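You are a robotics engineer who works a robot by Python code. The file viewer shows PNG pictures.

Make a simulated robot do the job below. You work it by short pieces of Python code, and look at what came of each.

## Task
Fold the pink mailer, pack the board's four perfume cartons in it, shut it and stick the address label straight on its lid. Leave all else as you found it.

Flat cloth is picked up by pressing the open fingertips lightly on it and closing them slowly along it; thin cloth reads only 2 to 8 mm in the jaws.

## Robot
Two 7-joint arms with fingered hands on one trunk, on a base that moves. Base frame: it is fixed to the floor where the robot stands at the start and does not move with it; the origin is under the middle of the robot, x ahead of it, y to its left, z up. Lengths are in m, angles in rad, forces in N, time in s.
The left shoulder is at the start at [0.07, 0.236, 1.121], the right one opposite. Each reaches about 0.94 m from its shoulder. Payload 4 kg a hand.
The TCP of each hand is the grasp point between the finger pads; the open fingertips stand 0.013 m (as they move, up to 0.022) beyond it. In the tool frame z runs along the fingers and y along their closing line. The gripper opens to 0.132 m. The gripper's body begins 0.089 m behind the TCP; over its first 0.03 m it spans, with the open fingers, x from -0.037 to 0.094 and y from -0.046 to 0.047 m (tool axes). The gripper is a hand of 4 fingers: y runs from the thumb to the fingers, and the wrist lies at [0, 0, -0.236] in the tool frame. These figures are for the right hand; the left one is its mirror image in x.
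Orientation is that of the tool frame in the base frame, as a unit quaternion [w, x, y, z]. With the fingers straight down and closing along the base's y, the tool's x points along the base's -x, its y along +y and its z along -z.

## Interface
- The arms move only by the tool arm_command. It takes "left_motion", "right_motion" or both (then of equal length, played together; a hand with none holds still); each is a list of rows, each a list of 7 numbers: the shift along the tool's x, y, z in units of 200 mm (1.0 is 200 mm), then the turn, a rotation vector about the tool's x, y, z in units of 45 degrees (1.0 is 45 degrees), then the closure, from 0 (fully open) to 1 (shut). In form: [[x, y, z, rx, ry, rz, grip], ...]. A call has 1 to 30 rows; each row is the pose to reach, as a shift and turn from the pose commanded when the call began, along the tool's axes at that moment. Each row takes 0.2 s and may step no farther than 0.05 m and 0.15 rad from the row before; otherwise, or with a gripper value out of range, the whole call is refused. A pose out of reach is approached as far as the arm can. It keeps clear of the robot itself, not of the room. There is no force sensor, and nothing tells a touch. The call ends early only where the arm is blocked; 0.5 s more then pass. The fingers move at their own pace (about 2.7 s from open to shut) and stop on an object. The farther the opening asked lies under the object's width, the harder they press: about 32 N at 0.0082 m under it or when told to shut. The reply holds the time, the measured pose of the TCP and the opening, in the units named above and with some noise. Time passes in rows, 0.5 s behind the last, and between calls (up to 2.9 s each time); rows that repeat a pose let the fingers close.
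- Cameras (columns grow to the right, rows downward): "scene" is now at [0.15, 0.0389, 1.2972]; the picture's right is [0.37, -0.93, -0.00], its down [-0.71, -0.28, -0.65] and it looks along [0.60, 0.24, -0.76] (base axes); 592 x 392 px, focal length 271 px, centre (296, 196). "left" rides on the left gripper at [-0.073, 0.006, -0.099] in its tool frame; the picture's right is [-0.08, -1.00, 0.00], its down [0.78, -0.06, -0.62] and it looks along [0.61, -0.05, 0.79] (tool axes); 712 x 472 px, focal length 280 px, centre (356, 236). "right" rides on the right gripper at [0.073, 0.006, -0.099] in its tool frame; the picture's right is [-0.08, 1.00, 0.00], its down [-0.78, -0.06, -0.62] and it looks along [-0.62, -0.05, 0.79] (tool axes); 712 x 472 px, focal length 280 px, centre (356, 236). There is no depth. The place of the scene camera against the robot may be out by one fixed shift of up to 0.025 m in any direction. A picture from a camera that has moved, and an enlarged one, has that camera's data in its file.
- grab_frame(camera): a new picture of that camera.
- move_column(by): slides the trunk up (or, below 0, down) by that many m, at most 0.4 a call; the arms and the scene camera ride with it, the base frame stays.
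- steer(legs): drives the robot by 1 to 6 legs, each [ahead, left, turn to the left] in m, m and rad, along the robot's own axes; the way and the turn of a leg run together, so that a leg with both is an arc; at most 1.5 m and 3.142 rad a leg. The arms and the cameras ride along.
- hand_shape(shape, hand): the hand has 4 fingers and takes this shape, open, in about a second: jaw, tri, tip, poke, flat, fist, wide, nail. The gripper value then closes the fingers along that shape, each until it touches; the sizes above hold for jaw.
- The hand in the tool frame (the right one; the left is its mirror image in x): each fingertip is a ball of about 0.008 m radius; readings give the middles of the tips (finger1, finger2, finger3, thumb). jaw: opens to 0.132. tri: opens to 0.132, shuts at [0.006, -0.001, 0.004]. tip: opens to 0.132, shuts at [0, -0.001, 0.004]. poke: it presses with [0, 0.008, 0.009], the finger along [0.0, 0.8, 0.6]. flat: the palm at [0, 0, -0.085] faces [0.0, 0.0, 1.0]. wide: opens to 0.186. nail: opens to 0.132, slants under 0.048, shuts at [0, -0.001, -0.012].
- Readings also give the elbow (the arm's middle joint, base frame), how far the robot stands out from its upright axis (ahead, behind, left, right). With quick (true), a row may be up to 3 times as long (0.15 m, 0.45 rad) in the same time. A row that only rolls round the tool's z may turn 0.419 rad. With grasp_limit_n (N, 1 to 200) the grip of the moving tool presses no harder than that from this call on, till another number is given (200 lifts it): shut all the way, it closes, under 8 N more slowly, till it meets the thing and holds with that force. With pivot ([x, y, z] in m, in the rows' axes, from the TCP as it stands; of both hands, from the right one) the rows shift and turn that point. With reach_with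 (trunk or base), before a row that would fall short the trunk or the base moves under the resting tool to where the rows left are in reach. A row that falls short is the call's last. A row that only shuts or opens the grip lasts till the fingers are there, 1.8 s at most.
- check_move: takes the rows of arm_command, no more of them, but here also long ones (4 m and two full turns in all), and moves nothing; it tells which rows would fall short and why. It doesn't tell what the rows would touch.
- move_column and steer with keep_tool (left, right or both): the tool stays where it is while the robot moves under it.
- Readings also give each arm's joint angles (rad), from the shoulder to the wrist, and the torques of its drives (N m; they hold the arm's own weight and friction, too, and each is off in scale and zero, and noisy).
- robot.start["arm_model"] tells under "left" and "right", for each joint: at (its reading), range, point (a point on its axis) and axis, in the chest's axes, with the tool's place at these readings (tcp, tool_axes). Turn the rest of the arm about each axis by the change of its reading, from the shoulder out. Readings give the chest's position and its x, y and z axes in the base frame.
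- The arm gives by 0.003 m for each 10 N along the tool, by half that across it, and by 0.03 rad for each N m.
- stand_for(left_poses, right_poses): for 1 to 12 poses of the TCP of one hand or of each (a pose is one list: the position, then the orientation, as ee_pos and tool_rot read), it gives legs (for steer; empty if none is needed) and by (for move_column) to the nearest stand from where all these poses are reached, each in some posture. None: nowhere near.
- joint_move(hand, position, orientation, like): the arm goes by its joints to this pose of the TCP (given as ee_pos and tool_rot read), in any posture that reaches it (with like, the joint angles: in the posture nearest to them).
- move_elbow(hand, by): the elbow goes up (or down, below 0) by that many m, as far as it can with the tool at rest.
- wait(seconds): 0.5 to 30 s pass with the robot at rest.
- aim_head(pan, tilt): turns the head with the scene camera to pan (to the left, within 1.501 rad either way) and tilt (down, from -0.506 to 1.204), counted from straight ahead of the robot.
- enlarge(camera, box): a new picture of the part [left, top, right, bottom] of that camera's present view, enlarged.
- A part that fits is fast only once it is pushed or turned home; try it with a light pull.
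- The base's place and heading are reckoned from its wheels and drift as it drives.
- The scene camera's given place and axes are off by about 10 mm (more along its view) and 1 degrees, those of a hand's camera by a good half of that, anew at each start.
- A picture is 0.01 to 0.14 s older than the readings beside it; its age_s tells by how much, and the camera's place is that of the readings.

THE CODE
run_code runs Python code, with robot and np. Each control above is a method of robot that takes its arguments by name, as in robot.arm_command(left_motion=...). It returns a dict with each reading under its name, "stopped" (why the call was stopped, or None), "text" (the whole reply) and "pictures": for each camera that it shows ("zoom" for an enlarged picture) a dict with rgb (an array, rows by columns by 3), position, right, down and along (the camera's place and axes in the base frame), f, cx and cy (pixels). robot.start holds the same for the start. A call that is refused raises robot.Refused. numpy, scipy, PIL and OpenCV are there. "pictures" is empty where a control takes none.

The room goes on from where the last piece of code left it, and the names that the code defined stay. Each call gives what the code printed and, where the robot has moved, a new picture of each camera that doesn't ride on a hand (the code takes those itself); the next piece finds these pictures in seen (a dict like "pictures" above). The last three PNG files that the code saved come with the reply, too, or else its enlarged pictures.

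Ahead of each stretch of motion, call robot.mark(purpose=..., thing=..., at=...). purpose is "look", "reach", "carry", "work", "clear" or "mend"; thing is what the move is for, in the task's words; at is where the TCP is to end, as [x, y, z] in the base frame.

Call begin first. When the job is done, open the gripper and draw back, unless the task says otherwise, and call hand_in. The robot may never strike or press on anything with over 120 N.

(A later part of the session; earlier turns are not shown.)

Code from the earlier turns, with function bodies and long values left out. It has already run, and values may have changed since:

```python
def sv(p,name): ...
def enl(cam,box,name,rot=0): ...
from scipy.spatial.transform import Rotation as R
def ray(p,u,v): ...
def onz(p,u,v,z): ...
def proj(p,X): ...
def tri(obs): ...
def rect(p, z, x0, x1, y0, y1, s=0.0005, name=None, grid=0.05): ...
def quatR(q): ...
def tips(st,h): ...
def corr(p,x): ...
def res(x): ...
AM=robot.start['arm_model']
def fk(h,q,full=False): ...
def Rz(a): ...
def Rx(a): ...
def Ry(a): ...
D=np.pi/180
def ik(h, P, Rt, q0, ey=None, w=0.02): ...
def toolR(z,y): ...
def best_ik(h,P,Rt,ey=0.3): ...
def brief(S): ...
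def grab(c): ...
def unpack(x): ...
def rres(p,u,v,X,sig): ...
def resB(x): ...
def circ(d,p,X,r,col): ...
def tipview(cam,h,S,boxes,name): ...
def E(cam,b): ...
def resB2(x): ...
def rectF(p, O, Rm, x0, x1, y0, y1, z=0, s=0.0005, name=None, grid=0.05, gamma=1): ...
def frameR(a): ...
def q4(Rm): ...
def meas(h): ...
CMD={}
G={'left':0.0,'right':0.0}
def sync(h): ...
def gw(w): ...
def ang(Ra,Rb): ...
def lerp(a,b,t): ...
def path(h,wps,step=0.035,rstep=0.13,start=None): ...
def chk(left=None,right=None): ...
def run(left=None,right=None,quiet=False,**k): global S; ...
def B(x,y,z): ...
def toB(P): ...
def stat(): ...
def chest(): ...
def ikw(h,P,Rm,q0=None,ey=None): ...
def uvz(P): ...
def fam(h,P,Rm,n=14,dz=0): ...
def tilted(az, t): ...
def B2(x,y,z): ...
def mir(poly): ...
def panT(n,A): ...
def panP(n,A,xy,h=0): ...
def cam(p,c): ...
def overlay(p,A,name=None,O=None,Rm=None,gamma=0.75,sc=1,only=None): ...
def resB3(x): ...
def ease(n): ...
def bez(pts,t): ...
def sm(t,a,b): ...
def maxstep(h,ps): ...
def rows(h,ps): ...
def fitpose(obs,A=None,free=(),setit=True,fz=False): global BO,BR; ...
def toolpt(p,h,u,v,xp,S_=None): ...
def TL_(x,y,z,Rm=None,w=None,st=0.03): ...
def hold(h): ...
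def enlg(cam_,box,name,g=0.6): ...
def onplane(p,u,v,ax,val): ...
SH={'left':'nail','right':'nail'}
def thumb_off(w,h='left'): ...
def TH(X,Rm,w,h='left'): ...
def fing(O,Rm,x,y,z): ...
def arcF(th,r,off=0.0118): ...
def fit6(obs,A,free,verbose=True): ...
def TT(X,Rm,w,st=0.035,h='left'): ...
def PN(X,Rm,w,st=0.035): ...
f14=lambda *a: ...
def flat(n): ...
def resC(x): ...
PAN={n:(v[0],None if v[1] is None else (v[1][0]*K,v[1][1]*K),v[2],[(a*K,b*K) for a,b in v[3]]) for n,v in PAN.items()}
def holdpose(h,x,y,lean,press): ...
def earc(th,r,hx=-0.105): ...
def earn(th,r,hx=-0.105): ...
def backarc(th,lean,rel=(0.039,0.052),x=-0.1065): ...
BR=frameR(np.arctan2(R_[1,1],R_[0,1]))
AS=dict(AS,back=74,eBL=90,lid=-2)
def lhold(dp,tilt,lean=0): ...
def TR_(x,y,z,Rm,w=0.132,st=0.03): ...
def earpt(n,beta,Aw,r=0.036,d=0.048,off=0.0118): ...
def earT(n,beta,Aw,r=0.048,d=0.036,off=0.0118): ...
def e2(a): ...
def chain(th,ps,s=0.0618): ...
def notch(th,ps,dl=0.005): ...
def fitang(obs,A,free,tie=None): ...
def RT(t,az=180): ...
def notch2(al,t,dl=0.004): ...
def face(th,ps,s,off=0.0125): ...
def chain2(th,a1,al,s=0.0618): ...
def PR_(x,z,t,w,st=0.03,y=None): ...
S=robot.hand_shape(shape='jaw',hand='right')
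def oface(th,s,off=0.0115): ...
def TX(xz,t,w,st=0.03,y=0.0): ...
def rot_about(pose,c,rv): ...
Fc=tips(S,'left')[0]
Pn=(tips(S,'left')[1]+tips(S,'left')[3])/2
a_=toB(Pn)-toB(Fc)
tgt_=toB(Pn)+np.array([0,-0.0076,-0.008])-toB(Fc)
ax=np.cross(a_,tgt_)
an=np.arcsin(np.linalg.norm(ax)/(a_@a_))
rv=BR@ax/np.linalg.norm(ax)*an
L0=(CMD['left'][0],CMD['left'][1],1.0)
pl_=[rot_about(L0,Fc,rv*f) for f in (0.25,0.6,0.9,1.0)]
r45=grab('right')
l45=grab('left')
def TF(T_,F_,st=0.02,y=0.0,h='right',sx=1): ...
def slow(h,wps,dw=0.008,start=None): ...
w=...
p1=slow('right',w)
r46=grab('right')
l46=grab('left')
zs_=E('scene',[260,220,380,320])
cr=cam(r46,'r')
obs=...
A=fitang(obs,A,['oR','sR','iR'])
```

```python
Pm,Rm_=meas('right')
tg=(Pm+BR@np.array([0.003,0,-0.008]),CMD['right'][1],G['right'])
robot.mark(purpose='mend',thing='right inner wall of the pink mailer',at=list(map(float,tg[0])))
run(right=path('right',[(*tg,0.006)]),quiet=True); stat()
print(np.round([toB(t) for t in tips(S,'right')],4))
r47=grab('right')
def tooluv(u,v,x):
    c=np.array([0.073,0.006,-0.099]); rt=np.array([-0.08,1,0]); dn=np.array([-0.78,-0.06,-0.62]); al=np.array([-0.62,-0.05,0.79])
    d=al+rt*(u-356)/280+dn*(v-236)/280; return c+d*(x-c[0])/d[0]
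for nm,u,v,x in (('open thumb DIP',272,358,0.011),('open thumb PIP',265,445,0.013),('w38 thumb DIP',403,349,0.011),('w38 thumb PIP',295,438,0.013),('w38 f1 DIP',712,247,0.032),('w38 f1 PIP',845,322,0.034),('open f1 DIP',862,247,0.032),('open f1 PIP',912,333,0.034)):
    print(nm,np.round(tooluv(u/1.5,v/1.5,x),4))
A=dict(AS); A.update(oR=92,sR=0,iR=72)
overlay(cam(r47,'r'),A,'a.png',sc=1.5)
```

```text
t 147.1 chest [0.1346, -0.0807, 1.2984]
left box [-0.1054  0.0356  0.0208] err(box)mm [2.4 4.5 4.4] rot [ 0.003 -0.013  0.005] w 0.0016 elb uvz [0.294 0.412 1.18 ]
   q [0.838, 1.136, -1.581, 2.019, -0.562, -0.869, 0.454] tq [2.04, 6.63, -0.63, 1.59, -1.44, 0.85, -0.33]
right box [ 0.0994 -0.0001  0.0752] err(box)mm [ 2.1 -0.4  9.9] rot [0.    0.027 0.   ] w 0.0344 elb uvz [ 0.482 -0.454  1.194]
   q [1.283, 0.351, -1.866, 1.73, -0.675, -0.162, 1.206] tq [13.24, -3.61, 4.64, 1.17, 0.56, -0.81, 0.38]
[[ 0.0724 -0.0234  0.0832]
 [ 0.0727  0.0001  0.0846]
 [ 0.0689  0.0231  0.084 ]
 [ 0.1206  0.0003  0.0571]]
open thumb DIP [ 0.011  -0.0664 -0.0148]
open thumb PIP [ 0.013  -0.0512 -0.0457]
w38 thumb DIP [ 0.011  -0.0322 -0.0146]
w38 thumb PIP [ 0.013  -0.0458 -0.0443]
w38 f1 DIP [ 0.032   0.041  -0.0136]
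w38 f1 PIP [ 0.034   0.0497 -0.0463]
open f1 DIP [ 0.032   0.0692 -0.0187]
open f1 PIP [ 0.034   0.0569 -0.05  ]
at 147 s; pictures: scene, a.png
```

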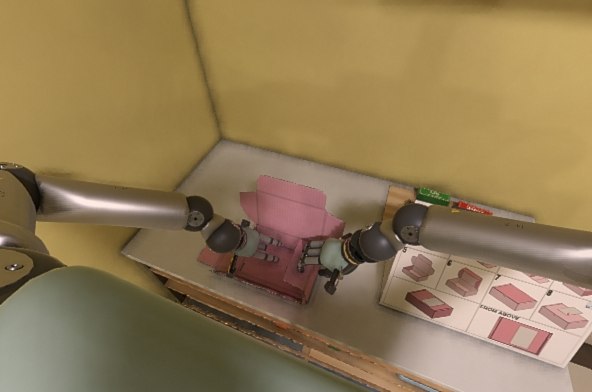

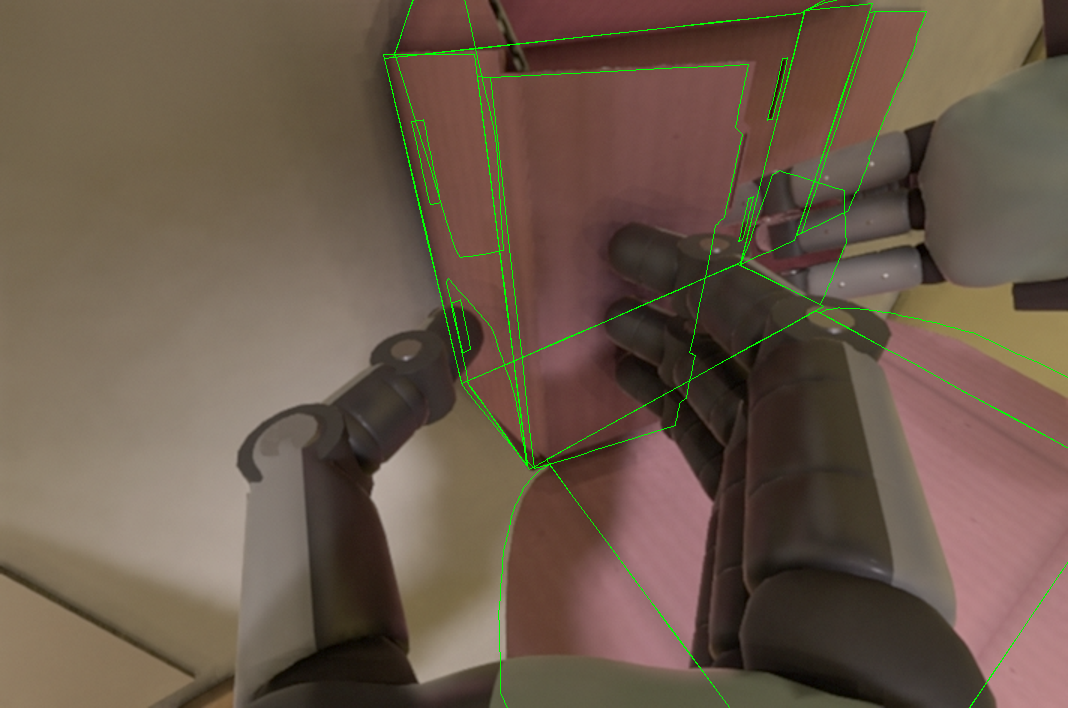

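```python
def RW(gam,roll=8,lean=0):
    z=np.array([np.sin(gam*D),0,-np.cos(gam*D)])
    return BR@Rx(lean*D)@toolR(z,(0,-1,0))@Rz(roll*D)
for roll in (8,-8):
    Rw=RW(45,roll); Pw=B(-0.092,0,0.046)
    print(roll,[np.round(toB(Pw+Rw@np.array(p)),3).tolist() for p in ([0,-0.081,0.002],[-0.023,0.079,0.002],[0,0.079,0.002],[0.023,0.079,0.002],[-0.073,0.006,-0.099],[0,0,-0.236])])
Rw=RW(45,-8)
for nm,P_ in (('final',B(-0.092,0,0.046)),('stage',B(-0.15,0,0.085))):
    print(nm)
    for q,e in fam('left',P_,Rw,n=28): print('  ',np.round(q,2),np.round(e,3))
print(S['left_joint angles'],AM['left']['range'])
```

```text
8 [[-0.083, 0.08, 0.053], [-0.114, -0.075, 0.021], [-0.098, -0.078, 0.037], [-0.082, -0.081, 0.053], [-0.214, 0.004, 0.064], [-0.259, 0.0, 0.213]]
-8 [[-0.099, 0.08, 0.037], [-0.099, -0.081, 0.036], [-0.083, -0.078, 0.052], [-0.067, -0.075, 0.068], [-0.213, -0.016, 0.065], [-0.259, 0.0, 0.213]]
final
   [ 0.26  0.96 -0.46  1.43 -1.31  0.23 -1.4 ] [0.243 0.385 1.105]
   [ 0.61  1.16 -1.12  1.52 -0.92  0.46 -1.2 ] [0.267 0.415 1.174]
   [ 1.13  1.2  -1.87  1.57 -0.56  0.57 -1.  ] [0.298 0.42  1.226]
   [ 1.5   1.11 -2.45  1.6  -0.2   0.62 -0.8 ] [0.334 0.409 1.265]
stage
   [ 0.38  1.15 -0.63  1.42 -1.27  0.43 -1.4 ] [0.245 0.417 1.161]
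   [ 0.9   1.29 -1.43  1.51 -0.88  0.63 -1.2 ] [0.264 0.432 1.225]
   [ 1.49  1.26 -2.24  1.56 -0.52  0.72 -1.  ] [0.289 0.431 1.271]
[0.838, 1.136, -1.581, 2.019, -0.562, -0.869, 0.454] [[-1.15192, 2.96706], [-0.40143, 2.56563], [-2.56563, 2.56563], [0.03491, 2.51327], [-1.46608, 1.46608], [-2.00713, 2.00713], [-3.00197, 3.00197]]
at 147 s; pictures: none, as the robot has not moved
```

```python
from matplotlib.path import Path as MPath
```

```text
Traceback (most recent call last):
  File "code111", line 2, in <module>
    from matplotlib.path import Path as MPath
ModuleNotFoundError: No module named 'matplotlib'
at 147 s; pictures: none, as the robot has not moved
```

```python
def fchain(y,sign,nail=False):
    # joints (y,z) of one finger for tip centre distance y from the middle
    if nail: J=[(0.022,-0.09),(np.interp(y,[0.008,0.03],[0.058,0.066]),-0.048),(y+0.024,-0.016),(y,-0.012)]
    else:
        ys=[0.008,0.028,0.075,0.101]
        J=[(0.02,-0.09),(np.interp(y,ys,[0.040,0.047,0.054,0.06]),np.interp(y,ys,[-0.043,-0.045,-0.048,-0.053])),(np.interp(y,ys,[0.02,0.036,0.068,0.085]),np.interp(y,ys,[-0.013,-0.014,-0.017,-0.03])),(y,np.interp(y,ys,[0.005,0.005,0.004,-0.013]))]
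    return [(sign*a,b) for a,b in J]
def handpts(h,shape,w):
    P=[];Rr=[];N=[]
    def add(x,J,r,nm):
        for k,(a,b) in enumerate(zip(J[:-1],J[1:])):
            for f in np.linspace(0,1,6)[(k>0):]:
                P.append([x,a[0]+(b[0]-a[0])*f,a[1]+(b[1]-a[1])*f]); Rr.append(r+(0.003,0.0015,0)[k]); N.append(nm+str(k))
    nl=shape=='nail' and w<0.05
    add(0,fchain(w/2+0.0102,-1,nl),0.010,'th')
    add(0,fchain(w/2+0.0082,1,nl),0.008,'f2_')
    for x,nm in ((0.023,'f1_'),(-0.023,'f3_')):
        if shape=='nail':
            yy=np.interp(w,[0,0.042,0.132],[0.078,0.1,0.103]); add(x,fchain(yy,1),0.008,nm)
        else: add(x,fchain(w/2+0.0082,1),0.008,nm)
    for x in (-0.016,0.016):
        for y in (-0.022,0,0.022):
            for z in (-0.112,-0.135): P.append([x,y,z]); Rr.append(0.024); N.append('palm')
    for z in (-0.16,-0.19,-0.236): P.append([0,0,z]); Rr.append(0.045 if z>-0.2 else 0.05); N.append('wrist')
    P.append([0.078,0.006,-0.105]); Rr.append(0.02); N.append('cam')
    P.append([-0.045,0,-0.14]); Rr.append(0.018); N.append('block')
    P=np.array(P)
    if h=='left': P[:,0]*=-1
    return P,np.array(Rr),N
def pdist(X,n,A):
    Rp,tp=panT(n,A); L=(X-tp)@Rp; L[:,2]+=0.0015; poly=np.array(PAN[n][3],float); a=poly; b=np.roll(poly,-1,0)
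    p=L[:,None,:2]; t=np.clip(((p-a)*(b-a)).sum(2)/((b-a)**2).sum(1),0,1); d2=np.linalg.norm(p-a-t[...,None]*(b-a),axis=2).min(1)
    cr=((a[:,1]>p[...,1])!=(b[:,1]>p[...,1]))&(p[...,0]<(b[:,0]-a[:,0])*(p[...,1]-a[:,1])/(b[:,1]-a[:,1]+1e-12)+a[:,0])
    ins=cr.sum(1)%2==1
    return np.hypot(np.where(ins,0,d2),L[:,2])-0.0015
def clear(h,pose,shape,A,wmax=0.132,skip=(),lim=0.006,other=None):
    P,Rr,N=handpts(h,shape,(1-pose[2])*wmax); X=toB(pose[0]+P@pose[1].T); out=[]
    for n in PAN:
        if n in skip: continue
        d=pdist(X,n,A)-Rr; i=d.argmin()
        if d[i]<lim: out.append((n,N[i],round(d[i]*1000)))
    d=X[:,2]+0.003-Rr; i=d.argmin()
    if d[i]<lim: out.append(('table',N[i],round(d[i]*1000)))
    if other:
        oh,op,osh,owm=other; P2,R2,N2=handpts(oh,osh,(1-op[2])*owm); X2=toB(op[0]+P2@op[1].T)
        d=np.linalg.norm(X[:,None]-X2[None],axis=2)-Rr[:,None]-R2[None]; i,j=np.unravel_index(d.argmin(),d.shape)
        if d[i,j]<lim+0.01: out.append(('hand',N[i],N2[j],round(d[i,j]*1000)))
    return out
A=dict(AS); A.update(oR=98,sR=0,iR=66,back=67,eBL=58,eBR=98,eFR=98)
Lb=rot_about(L0,Fc,rv*(1-17/12))
def mixR(Ra,Rb,f): return R.from_rotvec(R.from_matrix(Rb@Ra.T).as_rotvec()*f).as_matrix()@Ra
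Rw=RW(45,-12)
wl=[(B(-0.118,0.012,0.085),mixR(Lb[1],Rw,0.08),0,0.035),(B(-0.15,-0.012,0.125),mixR(Lb[1],Rw,0.4),0,0.035),(B(-0.165,-0.015,0.115),mixR(Lb[1],Rw,0.75),0,0.035),(B(-0.14,-0.01,0.07),Rw,0,0.03),(B(-0.108,-0.003,0.048),Rw,0,0.02),(B(-0.078,0.001,0.04),Rw,0,0.016)]
pl_=path('left',wl,start=(Lb[0],Lb[1],0))
oth=('right',(*meas('right'),G['right']),'jaw',0.132)
print(clear('left',(Lb[0],Lb[1],0),'wide',A,0.186,other=oth))
for p in pl_: print(np.round(toB(p[0]),3),clear('left',p,'wide',A,0.186,other=oth))
A2=dict(A); A2.update(back=88,front=88)
for w_ in (0.17,0.16,0.15): print(w_,clear('left',(wl[-1][0],Rw,1-w_/0.186),'wide',A2,0.186,lim=0.01))
```

```text
[('base', 'f1_2', 1), ('table', 'f1_2', 4)]
[-0.111  0.027  0.056] []
[-0.118  0.012  0.085] []
[-0.126  0.006  0.095] []
[-0.134  0.     0.105] []
[-0.142 -0.006  0.115] []
[-0.15  -0.012  0.125] []
[-0.154 -0.013  0.122] []
[-0.157 -0.014  0.12 ] []
[-0.161 -0.014  0.118] []
[-0.165 -0.015  0.115] []
[-0.157 -0.013  0.1  ] []
[-0.148 -0.012  0.085] []
[-0.14 -0.01  0.07] []
[-0.124 -0.006  0.059] []
[-0.108 -0.003  0.048] [('eFL', 'f1_2', 0)]
[-0.093 -0.001  0.044] [('front', 'f1_2', -4), ('back', 'th2', 5), ('eFL', 'f1_2', -5), ('eBL', 'th1', -3)]
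[-0.078  0.001  0.04 ] [('front', 'f1_2', -9), ('back', 'th2', -7), ('eFL', 'f1_2', -3), ('eBL', 'th1', -13), ('fL', 'th1', 5)]
0.17 [('front', 'f1_1', -7), ('back', 'th1', -5), ('lid', 'th1', 6), ('eFL', 'f1_1', -10), ('eBL', 'th1', -5), ('fL', 'th1', -1)]
0.16 [('front', 'f1_1', -8), ('back', 'th1', -8), ('lid', 'th1', 5), ('eFL', 'f1_1', -9), ('eBL', 'th1', -9), ('fL', 'th1', 0)]
0.15 [('front', 'f1_1', -11), ('back', 'th1', -11), ('lid', 'th1', 5), ('eFL', 'f1_1', -9), ('eBL', 'th1', -12), ('fL', 'th1', 1)]
at 147 s; pictures: none, as the robot has not moved
```

```python
def need(P_,Rm,w_):
    P,Rr,N=handpts('left','wide',w_); X=toB(P_+P@Rm.T); o=[]
    for n in ('front','back'):
        for ph in range(60,100):
            d=pdist(X,n,{n:ph})-Rr
            if d.min()>0 and all((pdist(X,n,{n:q})-Rr).min()>0 for q in (ph+3,ph+8)): break
        i=d.argmin(); o.append((ph,N[i],np.round(X[i],3).tolist()))
    return o
for x,z,ro in ((-0.088,0.042,-12),(-0.085,0.046,-16),(-0.092,0.040,-12)):
    print(x,z,ro)
    for w_ in (0.186,0.175,0.165,0.155): print('  ',w_,need(B(x,0.0,z),RW(45,ro),w_))
```

```text
-0.088 0.042 -12
   0.186 [(81, 'f1_1', [-0.113, -0.088, 0.06]), (64, 'th2', [-0.116, 0.094, 0.042])]
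   0.175 [(85, 'f1_1', [-0.111, -0.085, 0.057]), (74, 'th2', [-0.114, 0.09, 0.041])]
   0.165 [(90, 'f2_1', [-0.094, -0.077, 0.071]), (83, 'th2', [-0.114, 0.083, 0.043])]
   0.155 [(95, 'f2_1', [-0.093, -0.073, 0.069]), (94, 'th1', [-0.116, 0.075, 0.047])]
-0.085 0.046 -16
   0.186 [(81, 'f1_1', [-0.105, -0.088, 0.068]), (60, 'th2', [-0.116, 0.096, 0.038])]
   0.175 [(89, 'f1_1', [-0.108, -0.08, 0.068]), (72, 'th2', [-0.116, 0.088, 0.041])]
   0.165 [(93, 'f1_1', [-0.107, -0.078, 0.066]), (83, 'th2', [-0.115, 0.082, 0.043])]
   0.155 [(96, 'f1_1', [-0.111, -0.071, 0.067]), (94, 'th1', [-0.116, 0.073, 0.048])]
-0.092 0.04 -12
   0.186 [(74, 'f1_2', [-0.114, -0.091, 0.056]), (60, 'th2', [-0.118, 0.097, 0.037])]
   0.175 [(86, 'f2_1', [-0.099, -0.08, 0.071]), (63, 'th2', [-0.116, 0.093, 0.036])]
   0.165 [(92, 'f2_1', [-0.098, -0.077, 0.069]), (75, 'th2', [-0.115, 0.086, 0.038])]
   0.155 [(97, 'f2_1', [-0.101, -0.07, 0.07]), (86, 'th2', [-0.113, 0.081, 0.036])]
at 147 s; pictures: none, as the robot has not moved
```

```python
robot.mark(purpose='mend',thing='front and back walls of the pink mailer',at=list(map(float,B(-0.088,0,0.042))))
Lb=rot_about(L0,Fc,rv*(1-16/12)); Lb=(Lb[0]+[0,0,0.003],Lb[1],1.0)
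run(left=[lerp(hold('left')[0],Lb,f) for f in (0.35,0.7,1.0)],quiet=True)
S=robot.hand_shape(shape='wide',hand='left'); SH['left']='wide'; G['left']=0
l48=grab('left'); r48=grab('right'); stat()
A=dict(AS); A.update(oR=98,sR=0,iR=66,back=67,eBL=58,eBR=98,eFR=98)
overlay(cam(l48,'l'),A,'a.png',sc=1.5); overlay(cam(r48,'r'),A,'b.png',sc=1.5)
print(S['left_fingertips'])
```

```text
t 149.1 chest [0.1368, -0.0782, 1.298]
left box [-0.1024  0.0422  0.0266] err(box)mm [ 1.   1.5 -3.1] rot [-0.006  0.001  0.003] w 0.1819 elb uvz [0.316 0.398 1.174]
   q [0.878, 1.065, -1.567, 2.011, -0.756, -0.956, 0.454] tq [10.68, 6.06, 6.55, 3.72, 0.31, -0.05, -0.13]
right box [0.095  0.0003 0.0725] err(box)mm [-2.3  0.   7.2] rot [ 0.004  0.017 -0.001] w 0.0371 elb uvz [ 0.481 -0.446  1.194]
   q [1.283, 0.339, -1.868, 1.728, -0.681, -0.176, 1.213] tq [14.08, -1.39, 4.43, 1.53, -0.17, -0.53, 0.34]
[[-0.0226, 0.098, -0.0078], [-0.0007, 0.0925, -0.006], [0.0224, 0.1009, -0.0112], [-0.0001, -0.094, -0.0097]]
at 149 s; pictures: scene, a.png, b.png
```

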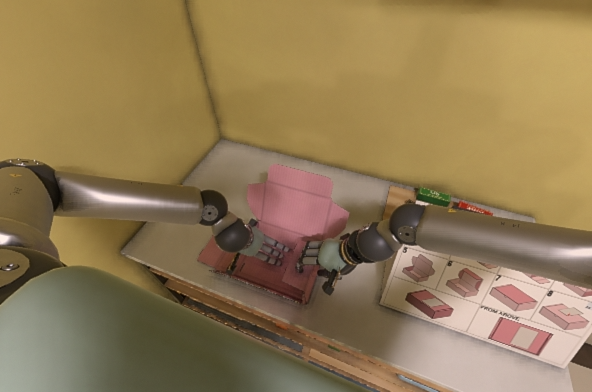

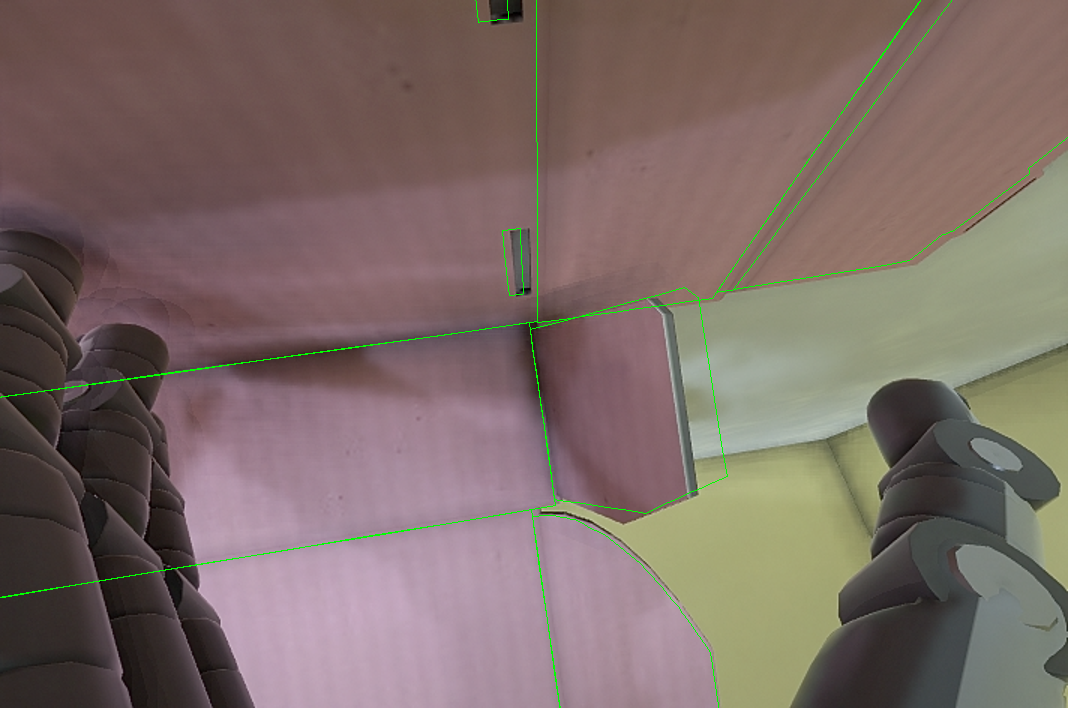

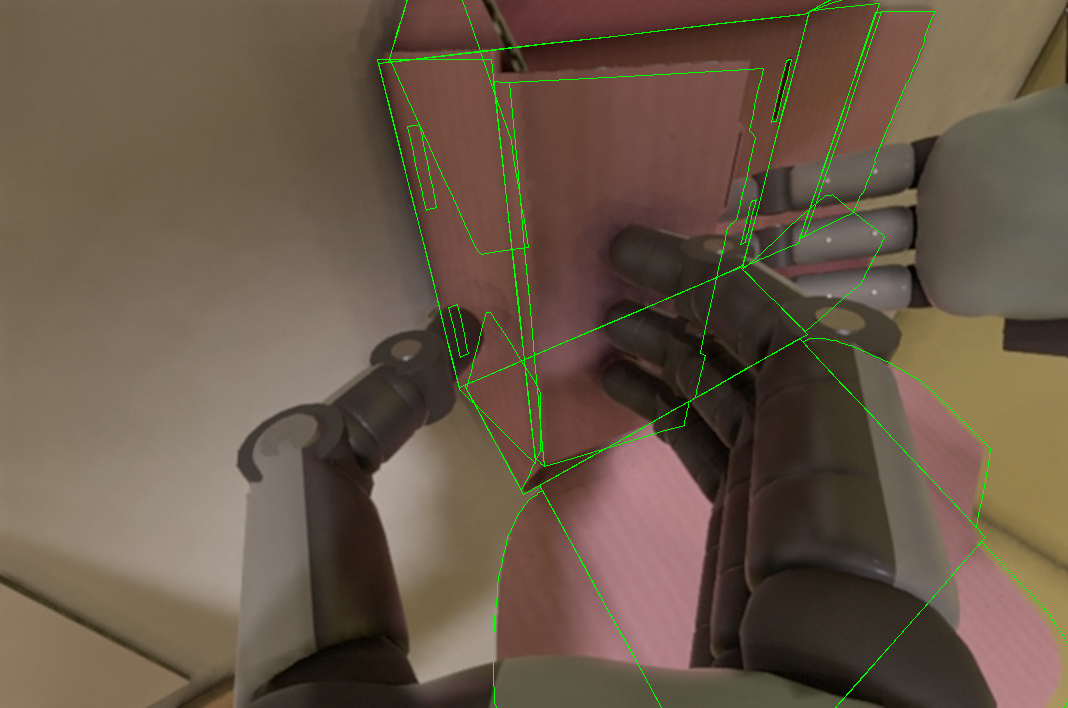

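```python
BO=B(-0.0013,0,0); AS.update(back=67,eBL=66)
wl=[(B(-0.118,0.012,0.085),mixR(Lb[1],Rw,0.08),0,0.035),(B(-0.15,-0.012,0.125),mixR(Lb[1],Rw,0.4),0,0.035),(B(-0.165,-0.015,0.115),mixR(Lb[1],Rw,0.75),0,0.035),(B(-0.14,-0.01,0.07),Rw,0,0.03),(B(-0.11,-0.004,0.05),Rw,0,0.02),(B(-0.088,0.0,0.043),Rw,0,0.012)]
pl_=path('left',wl); t=chk(left=pl_)
run(left=pl_,quiet=True)
l49=grab('left'); r49=grab('right'); stat()
print(np.round([toB(t) for t in tips(S,'left')],4))
A.update(eBL=66)
overlay(cam(l49,'l'),A,'a.png',sc=1.5); overlay(cam(r49,'r'),A,'b.png',sc=1.5)
zs_=E('scene',[190,190,350,310]); overlay(cam(zs_,'s'),A,'c.png',sc=1.5)
```

```text
every row is in reach
left fingertips at the last pose, as now bent (base frame): [[0.321, 0.316, 0.799], [0.336, 0.304, 0.812], [0.34, 0.29, 0.831], [0.495, 0.408, 0.786]]
t 153.1 chest [0.1365, -0.0764, 1.3008]
left box [-0.0891 -0.0003  0.0395] err(box)mm [-1.1 -0.3 -3.5] rot [-0.006  0.009 -0.005] w 0.1855 elb uvz [0.288 0.419 1.204]
   q [0.899, 1.196, -1.557, 1.567, -0.703, 0.511, -1.014] tq [12.37, 7.59, 8.16, 1.47, 0.85, 0.84, -0.03]
right box [0.0974 0.0003 0.0706] err(box)mm [-1.3  0.   5.3] rot [ 0.002  0.013 -0.005] w 0.0369 elb uvz [ 0.484 -0.451  1.195]
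   q [1.278, 0.333, -1.871, 1.719, -0.675, -0.178, 1.21] tq [14.61, -0.65, 4.53, 2.13, -0.29, 0.15, 0.25]
[[-0.1002 -0.1078  0.0502]
 [-0.0831 -0.0997  0.0654]
 [-0.0671 -0.0951  0.0801]
 [-0.1154  0.0997  0.0357]]
at 153 s; pictures: scene, a.png, b.png, c.png
```

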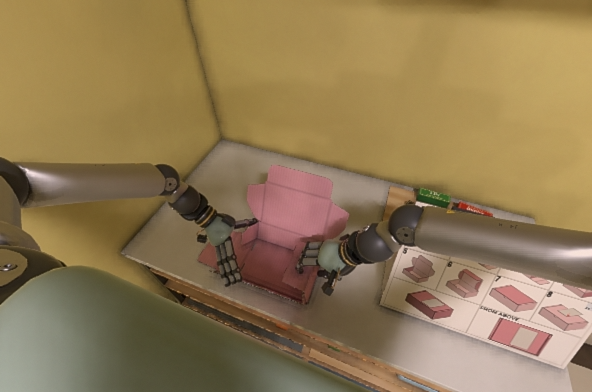

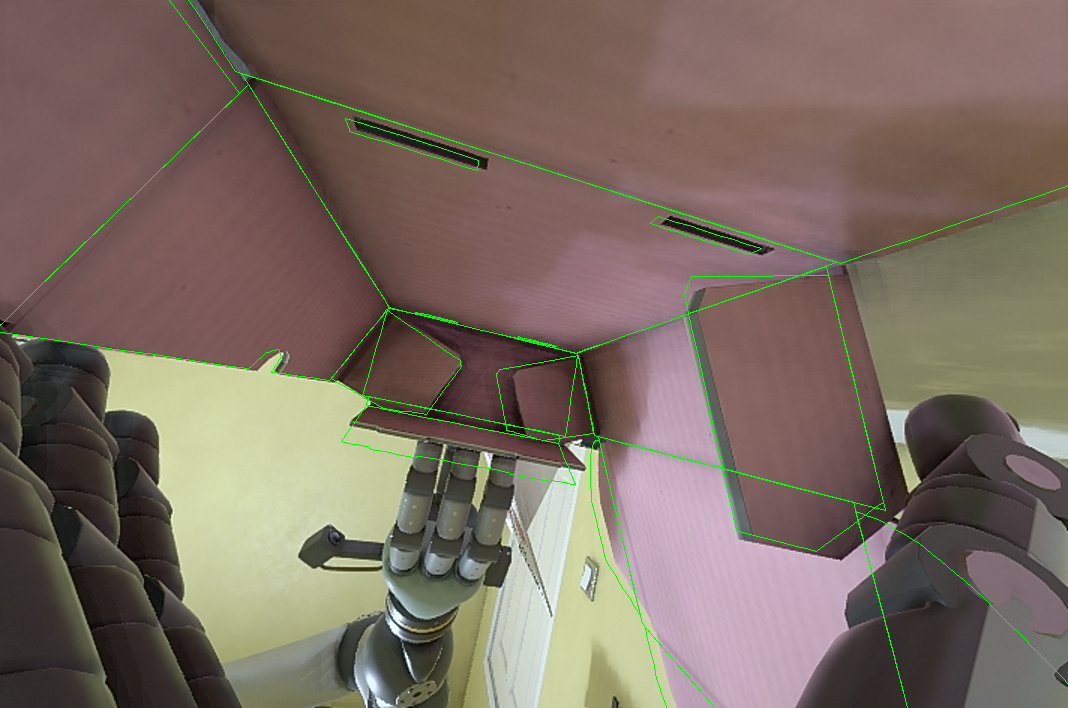

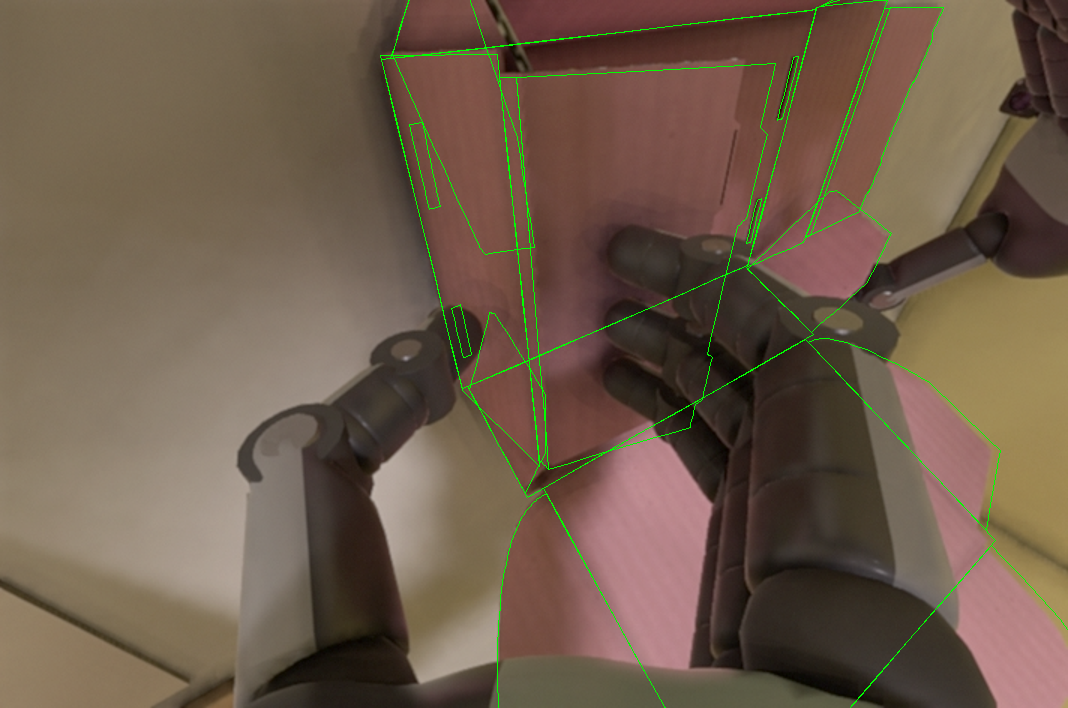

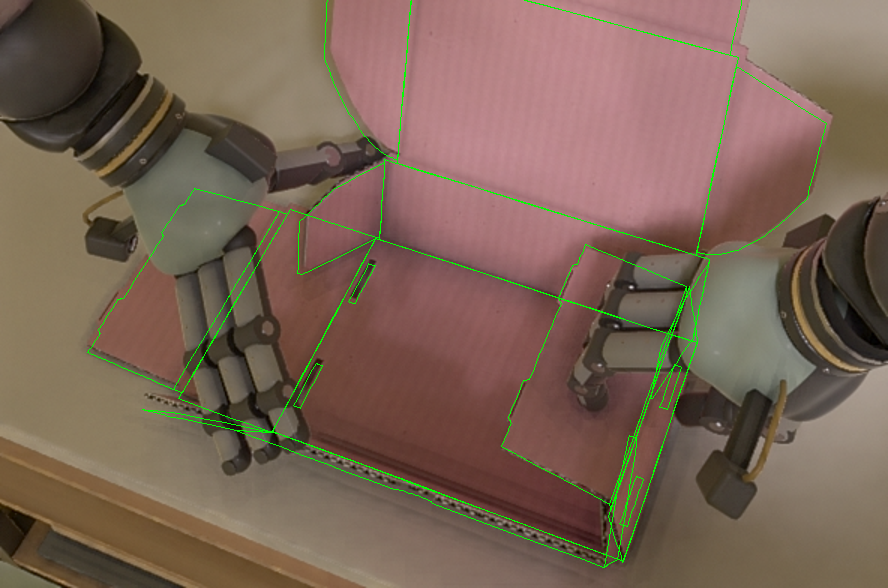

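```python
Pw=B(-0.081,0.001,0.043)
def gW(w_): return 1-w_/0.186
pl_=[(B(-0.084,0.001,0.043),Rw,0),(Pw,Rw,gW(0.180)),(Pw,Rw,gW(0.173)),(Pw,Rw,gW(0.166))]
robot.mark(purpose='work',thing='front and back walls of the pink mailer',at=list(map(float,Pw)))
run(left=pl_,quiet=True)
l50=grab('left'); r50=grab('right'); stat()
print(np.round([toB(t) for t in tips(S,'left')],4)); print(np.round([toB(t) for t in tips(S,'right')],4))
A.update(front=88,back=88,iR=80)
overlay(cam(l50,'l'),A,'a.png',sc=1.5); overlay(cam(r50,'r'),A,'b.png',sc=1.5)
zs_=E('scene',[190,190,350,310]); overlay(cam(zs_,'s'),A,'c.png',sc=1.5)
```

```text
t 154.6 chest [0.137, -0.0761, 1.3012]
left box [-0.0837  0.0007  0.0392] err(box)mm [-2.7 -0.3 -3.8] rot [-0.017  0.011 -0.007] w 0.1856 elb uvz [0.29  0.422 1.205]
   q [0.902, 1.185, -1.555, 1.571, -0.712, 0.503, -1.0] tq [11.69, 5.5, 8.13, 2.18, 1.42, 0.73, -0.19]
right box [0.0963 0.0004 0.0682] err(box)mm [-2.3  0.1  2.9] rot [ 0.004  0.011 -0.004] w 0.0365 elb uvz [ 0.483 -0.446  1.194]
   q [1.276, 0.332, -1.873, 1.716, -0.677, -0.18, 1.211] tq [15.34, -1.82, 5.44, 3.07, -0.32, 0.18, 0.15]
[[-0.0943 -0.1042  0.0499]
 [-0.0768 -0.0977  0.0641]
 [-0.0606 -0.0912  0.0786]
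 [-0.1086  0.0994  0.0331]]
[[ 0.0699 -0.0222  0.0764]
 [ 0.0705  0.0008  0.0775]
 [ 0.07    0.0233  0.0778]
 [ 0.1179  0.0008  0.0504]]
at 155 s; pictures: scene, a.png, b.png, c.png
```

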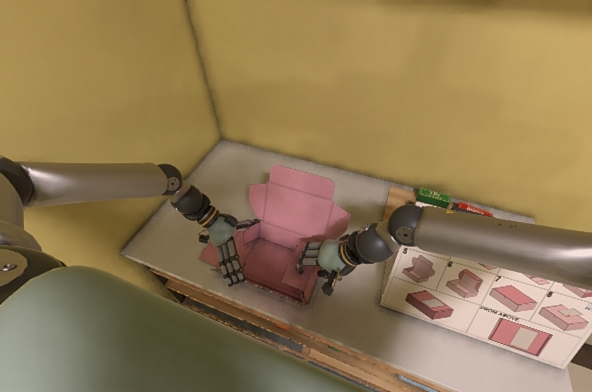

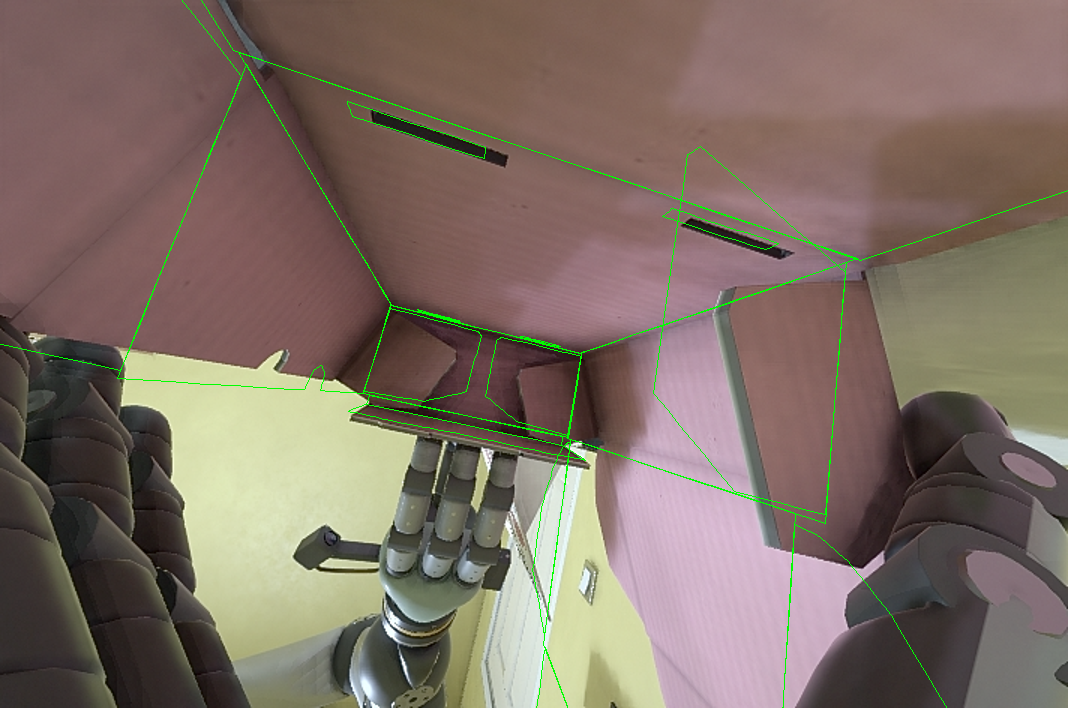

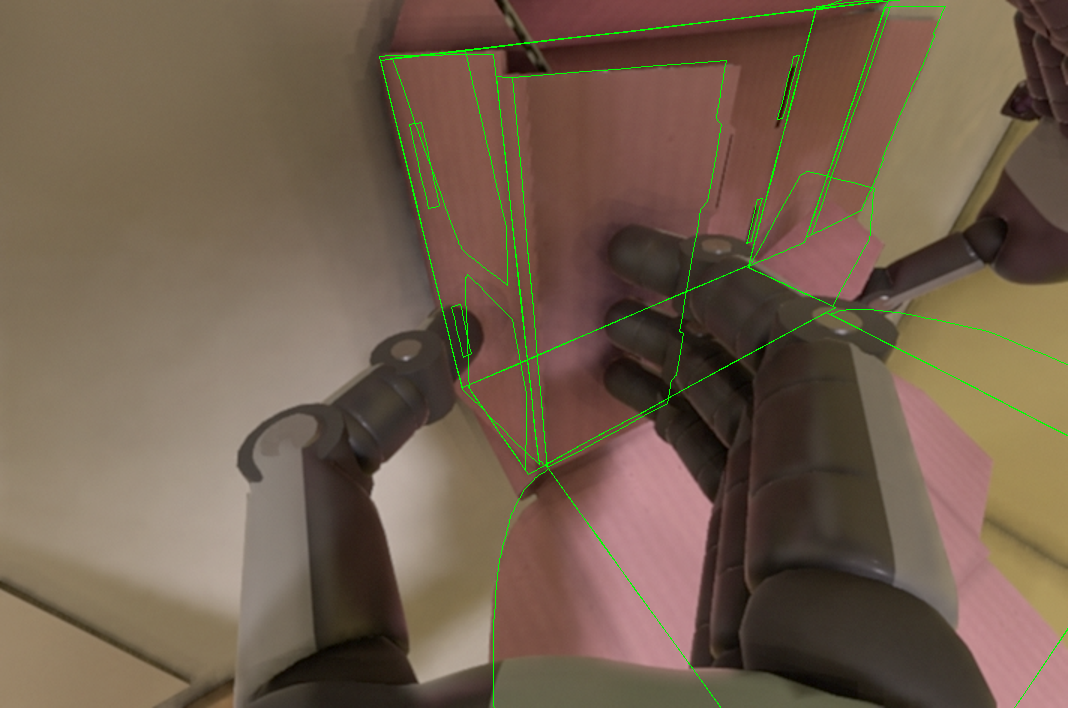

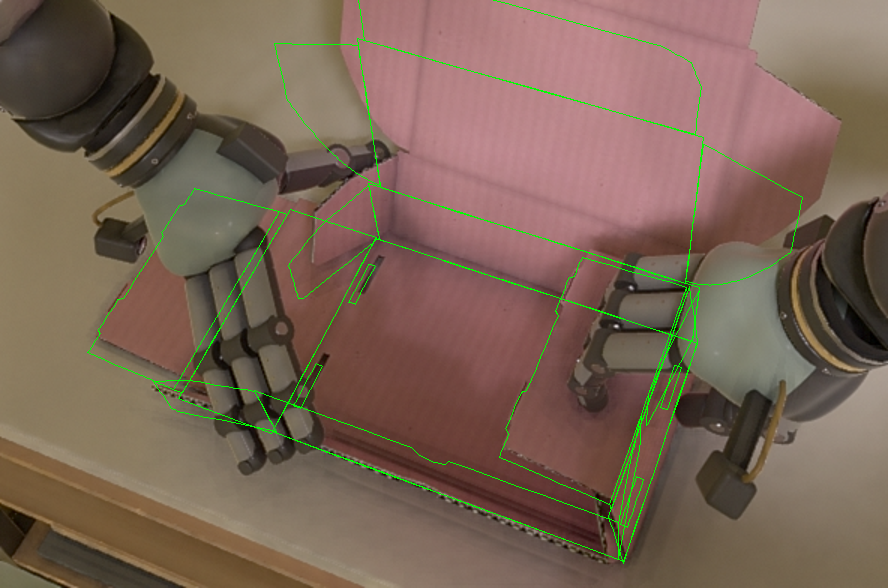

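```python
print(S['text'][:1500]); print(S['left_fingertips'])
za=enlg('left',[520,220,712,400],'a.png',0.55)
zb=enlg('left',[0,170,200,330],'b.png',0.55)
zc=enlg('left',[200,180,420,330],'c.png',0.5)
```

```text
time: 154.6
left_ee_pos: [0.4187, 0.3456, 0.7925]
left_tool_rot: [0.246, 0.824, -0.423, 0.287]
left_grip_width: 0.1856
left_shape: wide
left_fingertips: [[-0.0227, 0.1026, -0.0133], [0.0006, 0.1011, -0.0113], [0.0232, 0.0994, -0.0105], [-0.0004, -0.101, -0.0148]]
left_joint angles: [0.902, 1.185, -1.555, 1.571, -0.712, 0.503, -1.0]
left_joint torques: [11.69, 5.5, 8.13, 2.18, 1.42, 0.73, -0.19]
left_elbow: [0.1038, 0.5015, 1.2046]
right_ee_pos: [0.4906, 0.1806, 0.8215]
right_tool_rot: [-0.052, -0.196, 0.944, 0.261]
right_grip_width: 0.0365
right_shape: jaw
right_fingertips: [[0.0227, 0.0269, 0.0064], [-0.0003, 0.0269, 0.0053], [-0.0228, 0.0275, 0.0054], [-0.0004, -0.0276, 0.0042]]
right_joint angles: [1.276, 0.332, -1.873, 1.716, -0.677, -0.18, 1.211]
right_joint torques: [15.34, -1.82, 5.44, 3.07, -0.32, 0.18, 0.15]
right_elbow: [0.6182, -0.2236, 1.1943]
left joints allow a turn about the tool's z of: [2.094, -4.189]
trunk travel left (down, up): [-0.778, 0.162]
robot x, y, heading: [0.1321, -0.0793, 0.39]
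stands out: [0.537, 0.288, 0.613, 0.389]
chest position: [0.137, -0.0761, 1.3012]
chest axes: [[0.9239, 0.3825, -0.0023], [-0.3825, 0.9239, -0.0015], [0.0015, 0.0023, 1.0]]
head pan, tilt: [0.375, 0.864]
[[-0.0227, 0.1026, -0.0133], [0.0006, 0.1011, -0.0113], [0.0232, 0.0994, -0.0105], [-0.0004, -0.101, -0.0148]]
at 155 s; pictures: a.png, b.png, c.png
```

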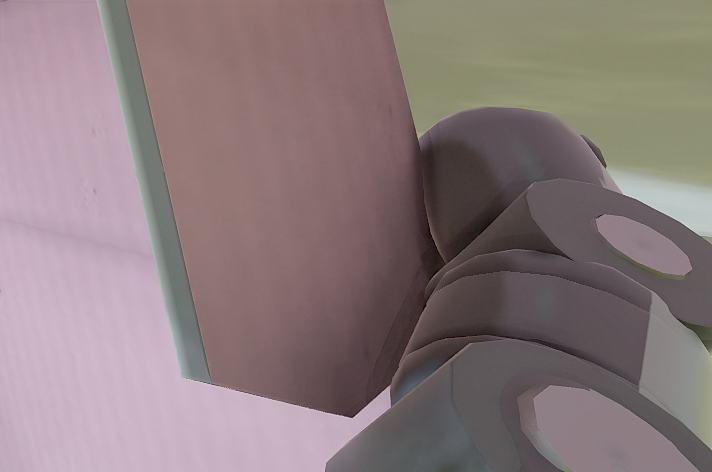

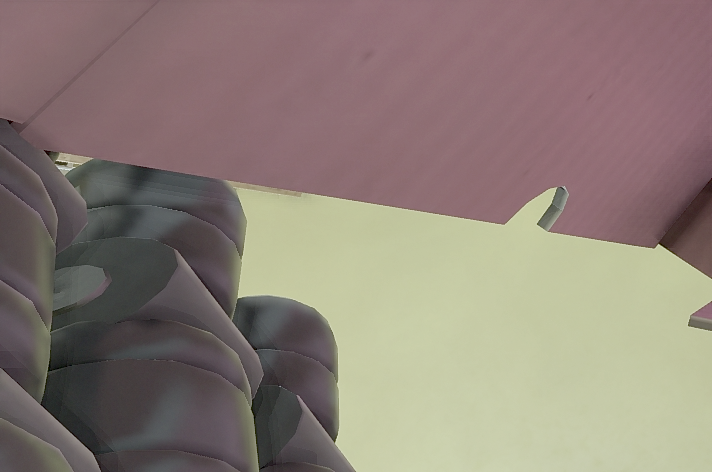

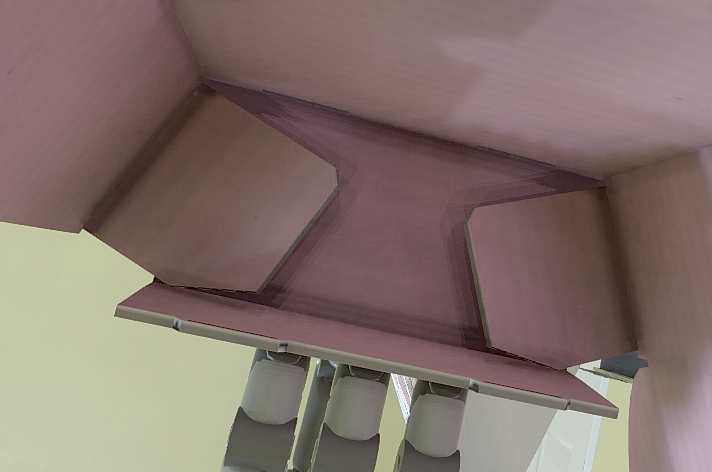

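```python
run(left=[(Pw,Rw,0.16),(Pw,Rw,0.2)],quiet=True,grasp_limit_n=15)
l51=grab('left'); r51=grab('right'); stat(); print(S['left_fingertips'])
print(np.round([toB(t) for t in tips(S,'left')],4)); print(np.round([toB(t) for t in tips(S,'right')],4))
overlay(cam(l51,'l'),A,'a.png',sc=1.5); overlay(cam(r51,'r'),A,'b.png',sc=1.5)
```

```text
t 155.6 chest [0.137, -0.0763, 1.3012]
left box [-0.0831 -0.0001  0.0398] err(box)mm [-2.1 -1.1 -3.2] rot [-0.021  0.011 -0.006] w 0.1855 elb uvz [0.29  0.422 1.205]
   q [0.901, 1.187, -1.553, 1.574, -0.712, 0.501, -0.995] tq [11.4, 5.98, 8.37, 1.81, 1.49, 0.42, -0.26]
right box [0.0963 0.0003 0.0679] err(box)mm [-2.3  0.   2.6] rot [ 0.004  0.011 -0.004] w 0.0371 elb uvz [ 0.483 -0.446  1.194]
   q [1.276, 0.332, -1.873, 1.716, -0.677, -0.182, 1.211] tq [15.9, -0.95, 4.89, 2.68, -0.33, 0.31, 0.14]
[[-0.0226, 0.1016, -0.013], [0.0006, 0.1011, -0.0113], [0.0232, 0.0994, -0.0105], [-0.0001, -0.1012, -0.0157]]
[[-0.0935 -0.1039  0.0506]
 [-0.0762 -0.0984  0.065 ]
 [-0.06   -0.0919  0.0795]
 [-0.1086  0.0989  0.0342]]
[[ 0.0702 -0.0222  0.0772]
 [ 0.0705  0.0007  0.0772]
 [ 0.071   0.0228  0.0778]
 [ 0.1178  0.0007  0.0501]]
at 156 s; pictures: scene, a.png, b.png
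```

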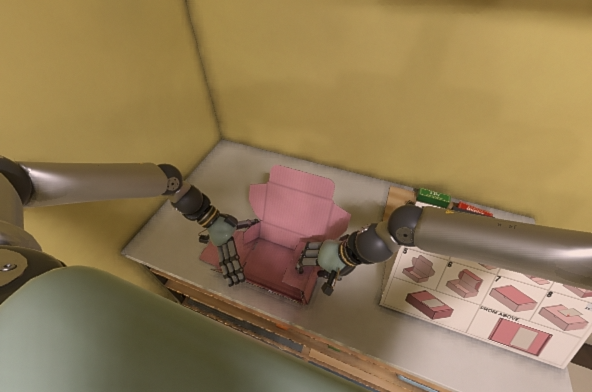

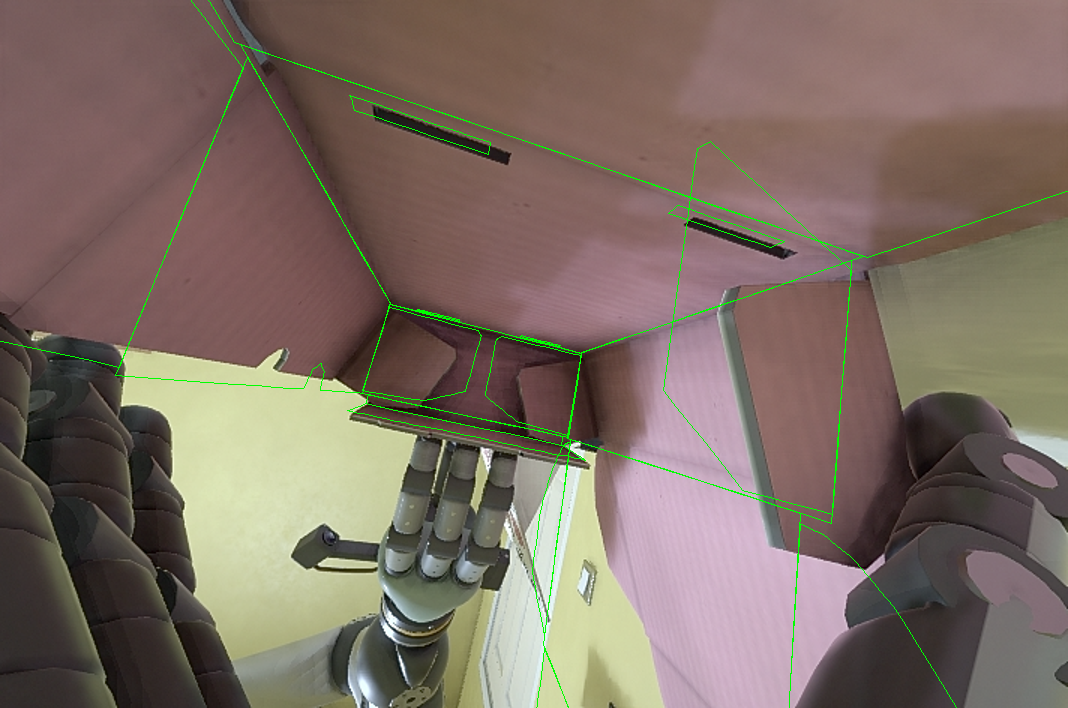

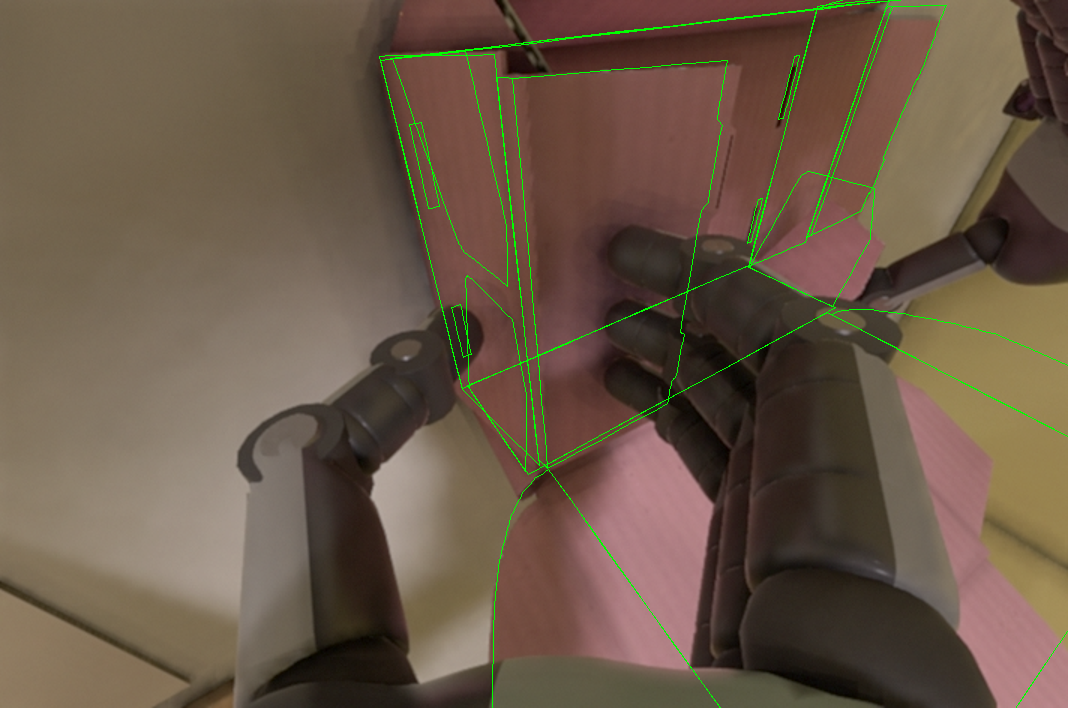

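```python
Rw2=RW(45,-9); Pw2=B(-0.079,0.004,0.043)
run(left=[(Pw,Rw,0.0),(Pw2,Rw2,0.0)],quiet=True)
print(S['left_fingertips'],S['left_grip_width'])
run(left=[(Pw2,Rw2,1.0)],quiet=True,grasp_limit_n=14)
l52=grab('left'); r52=grab('right'); stat(); print(S['left_fingertips'])
print(np.round([toB(t) for t in tips(S,'left')],4)); print(np.round([toB(t) for t in tips(S,'right')],4))
overlay(cam(l52,'l'),A,'a.png',sc=1.5); overlay(cam(r52,'r'),A,'b.png',sc=1.5)
```

```text
[[-0.0226, 0.104, -0.0138], [0.0006, 0.1011, -0.0113], [0.0232, 0.0994, -0.0105], [-0.0005, -0.1029, -0.0167]] 0.1857
t 157.2 chest [0.1371, -0.0766, 1.3011]
left box [-0.0801  0.0031  0.0392] err(box)mm [-1.1 -0.9 -3.8] rot [-0.029  0.008  0.003] w 0.1808 elb uvz [0.295 0.419 1.2  ]
   q [0.906, 1.178, -1.557, 1.567, -0.71, 0.504, -1.031] tq [12.79, 7.47, 8.91, 1.73, 1.62, 0.25, -0.38]
right box [0.0968 0.0005 0.0678] err(box)mm [-1.8  0.2  2.5] rot [ 0.001  0.009 -0.007] w 0.0368 elb uvz [ 0.483 -0.446  1.194]
   q [1.276, 0.332, -1.873, 1.714, -0.679, -0.176, 1.211] tq [15.26, -1.75, 6.34, 3.14, -0.02, 0.26, 0.09]
[[-0.0226, 0.104, -0.0138], [-0.0001, 0.0951, -0.0086], [0.0232, 0.0928, -0.0068], [-0.0002, -0.1039, -0.0173]]
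[[-0.0937 -0.103   0.0479]
 [-0.0753 -0.0903  0.0584]
 [-0.0579 -0.0839  0.0729]
 [-0.1043  0.1056  0.037 ]]
[[ 0.0719 -0.0232  0.0764]
 [ 0.0724  0.0009  0.0777]
 [ 0.0716  0.0241  0.0775]
 [ 0.1184  0.0008  0.0501]]
at 157 s; pictures: scene, a.png, b.png
```

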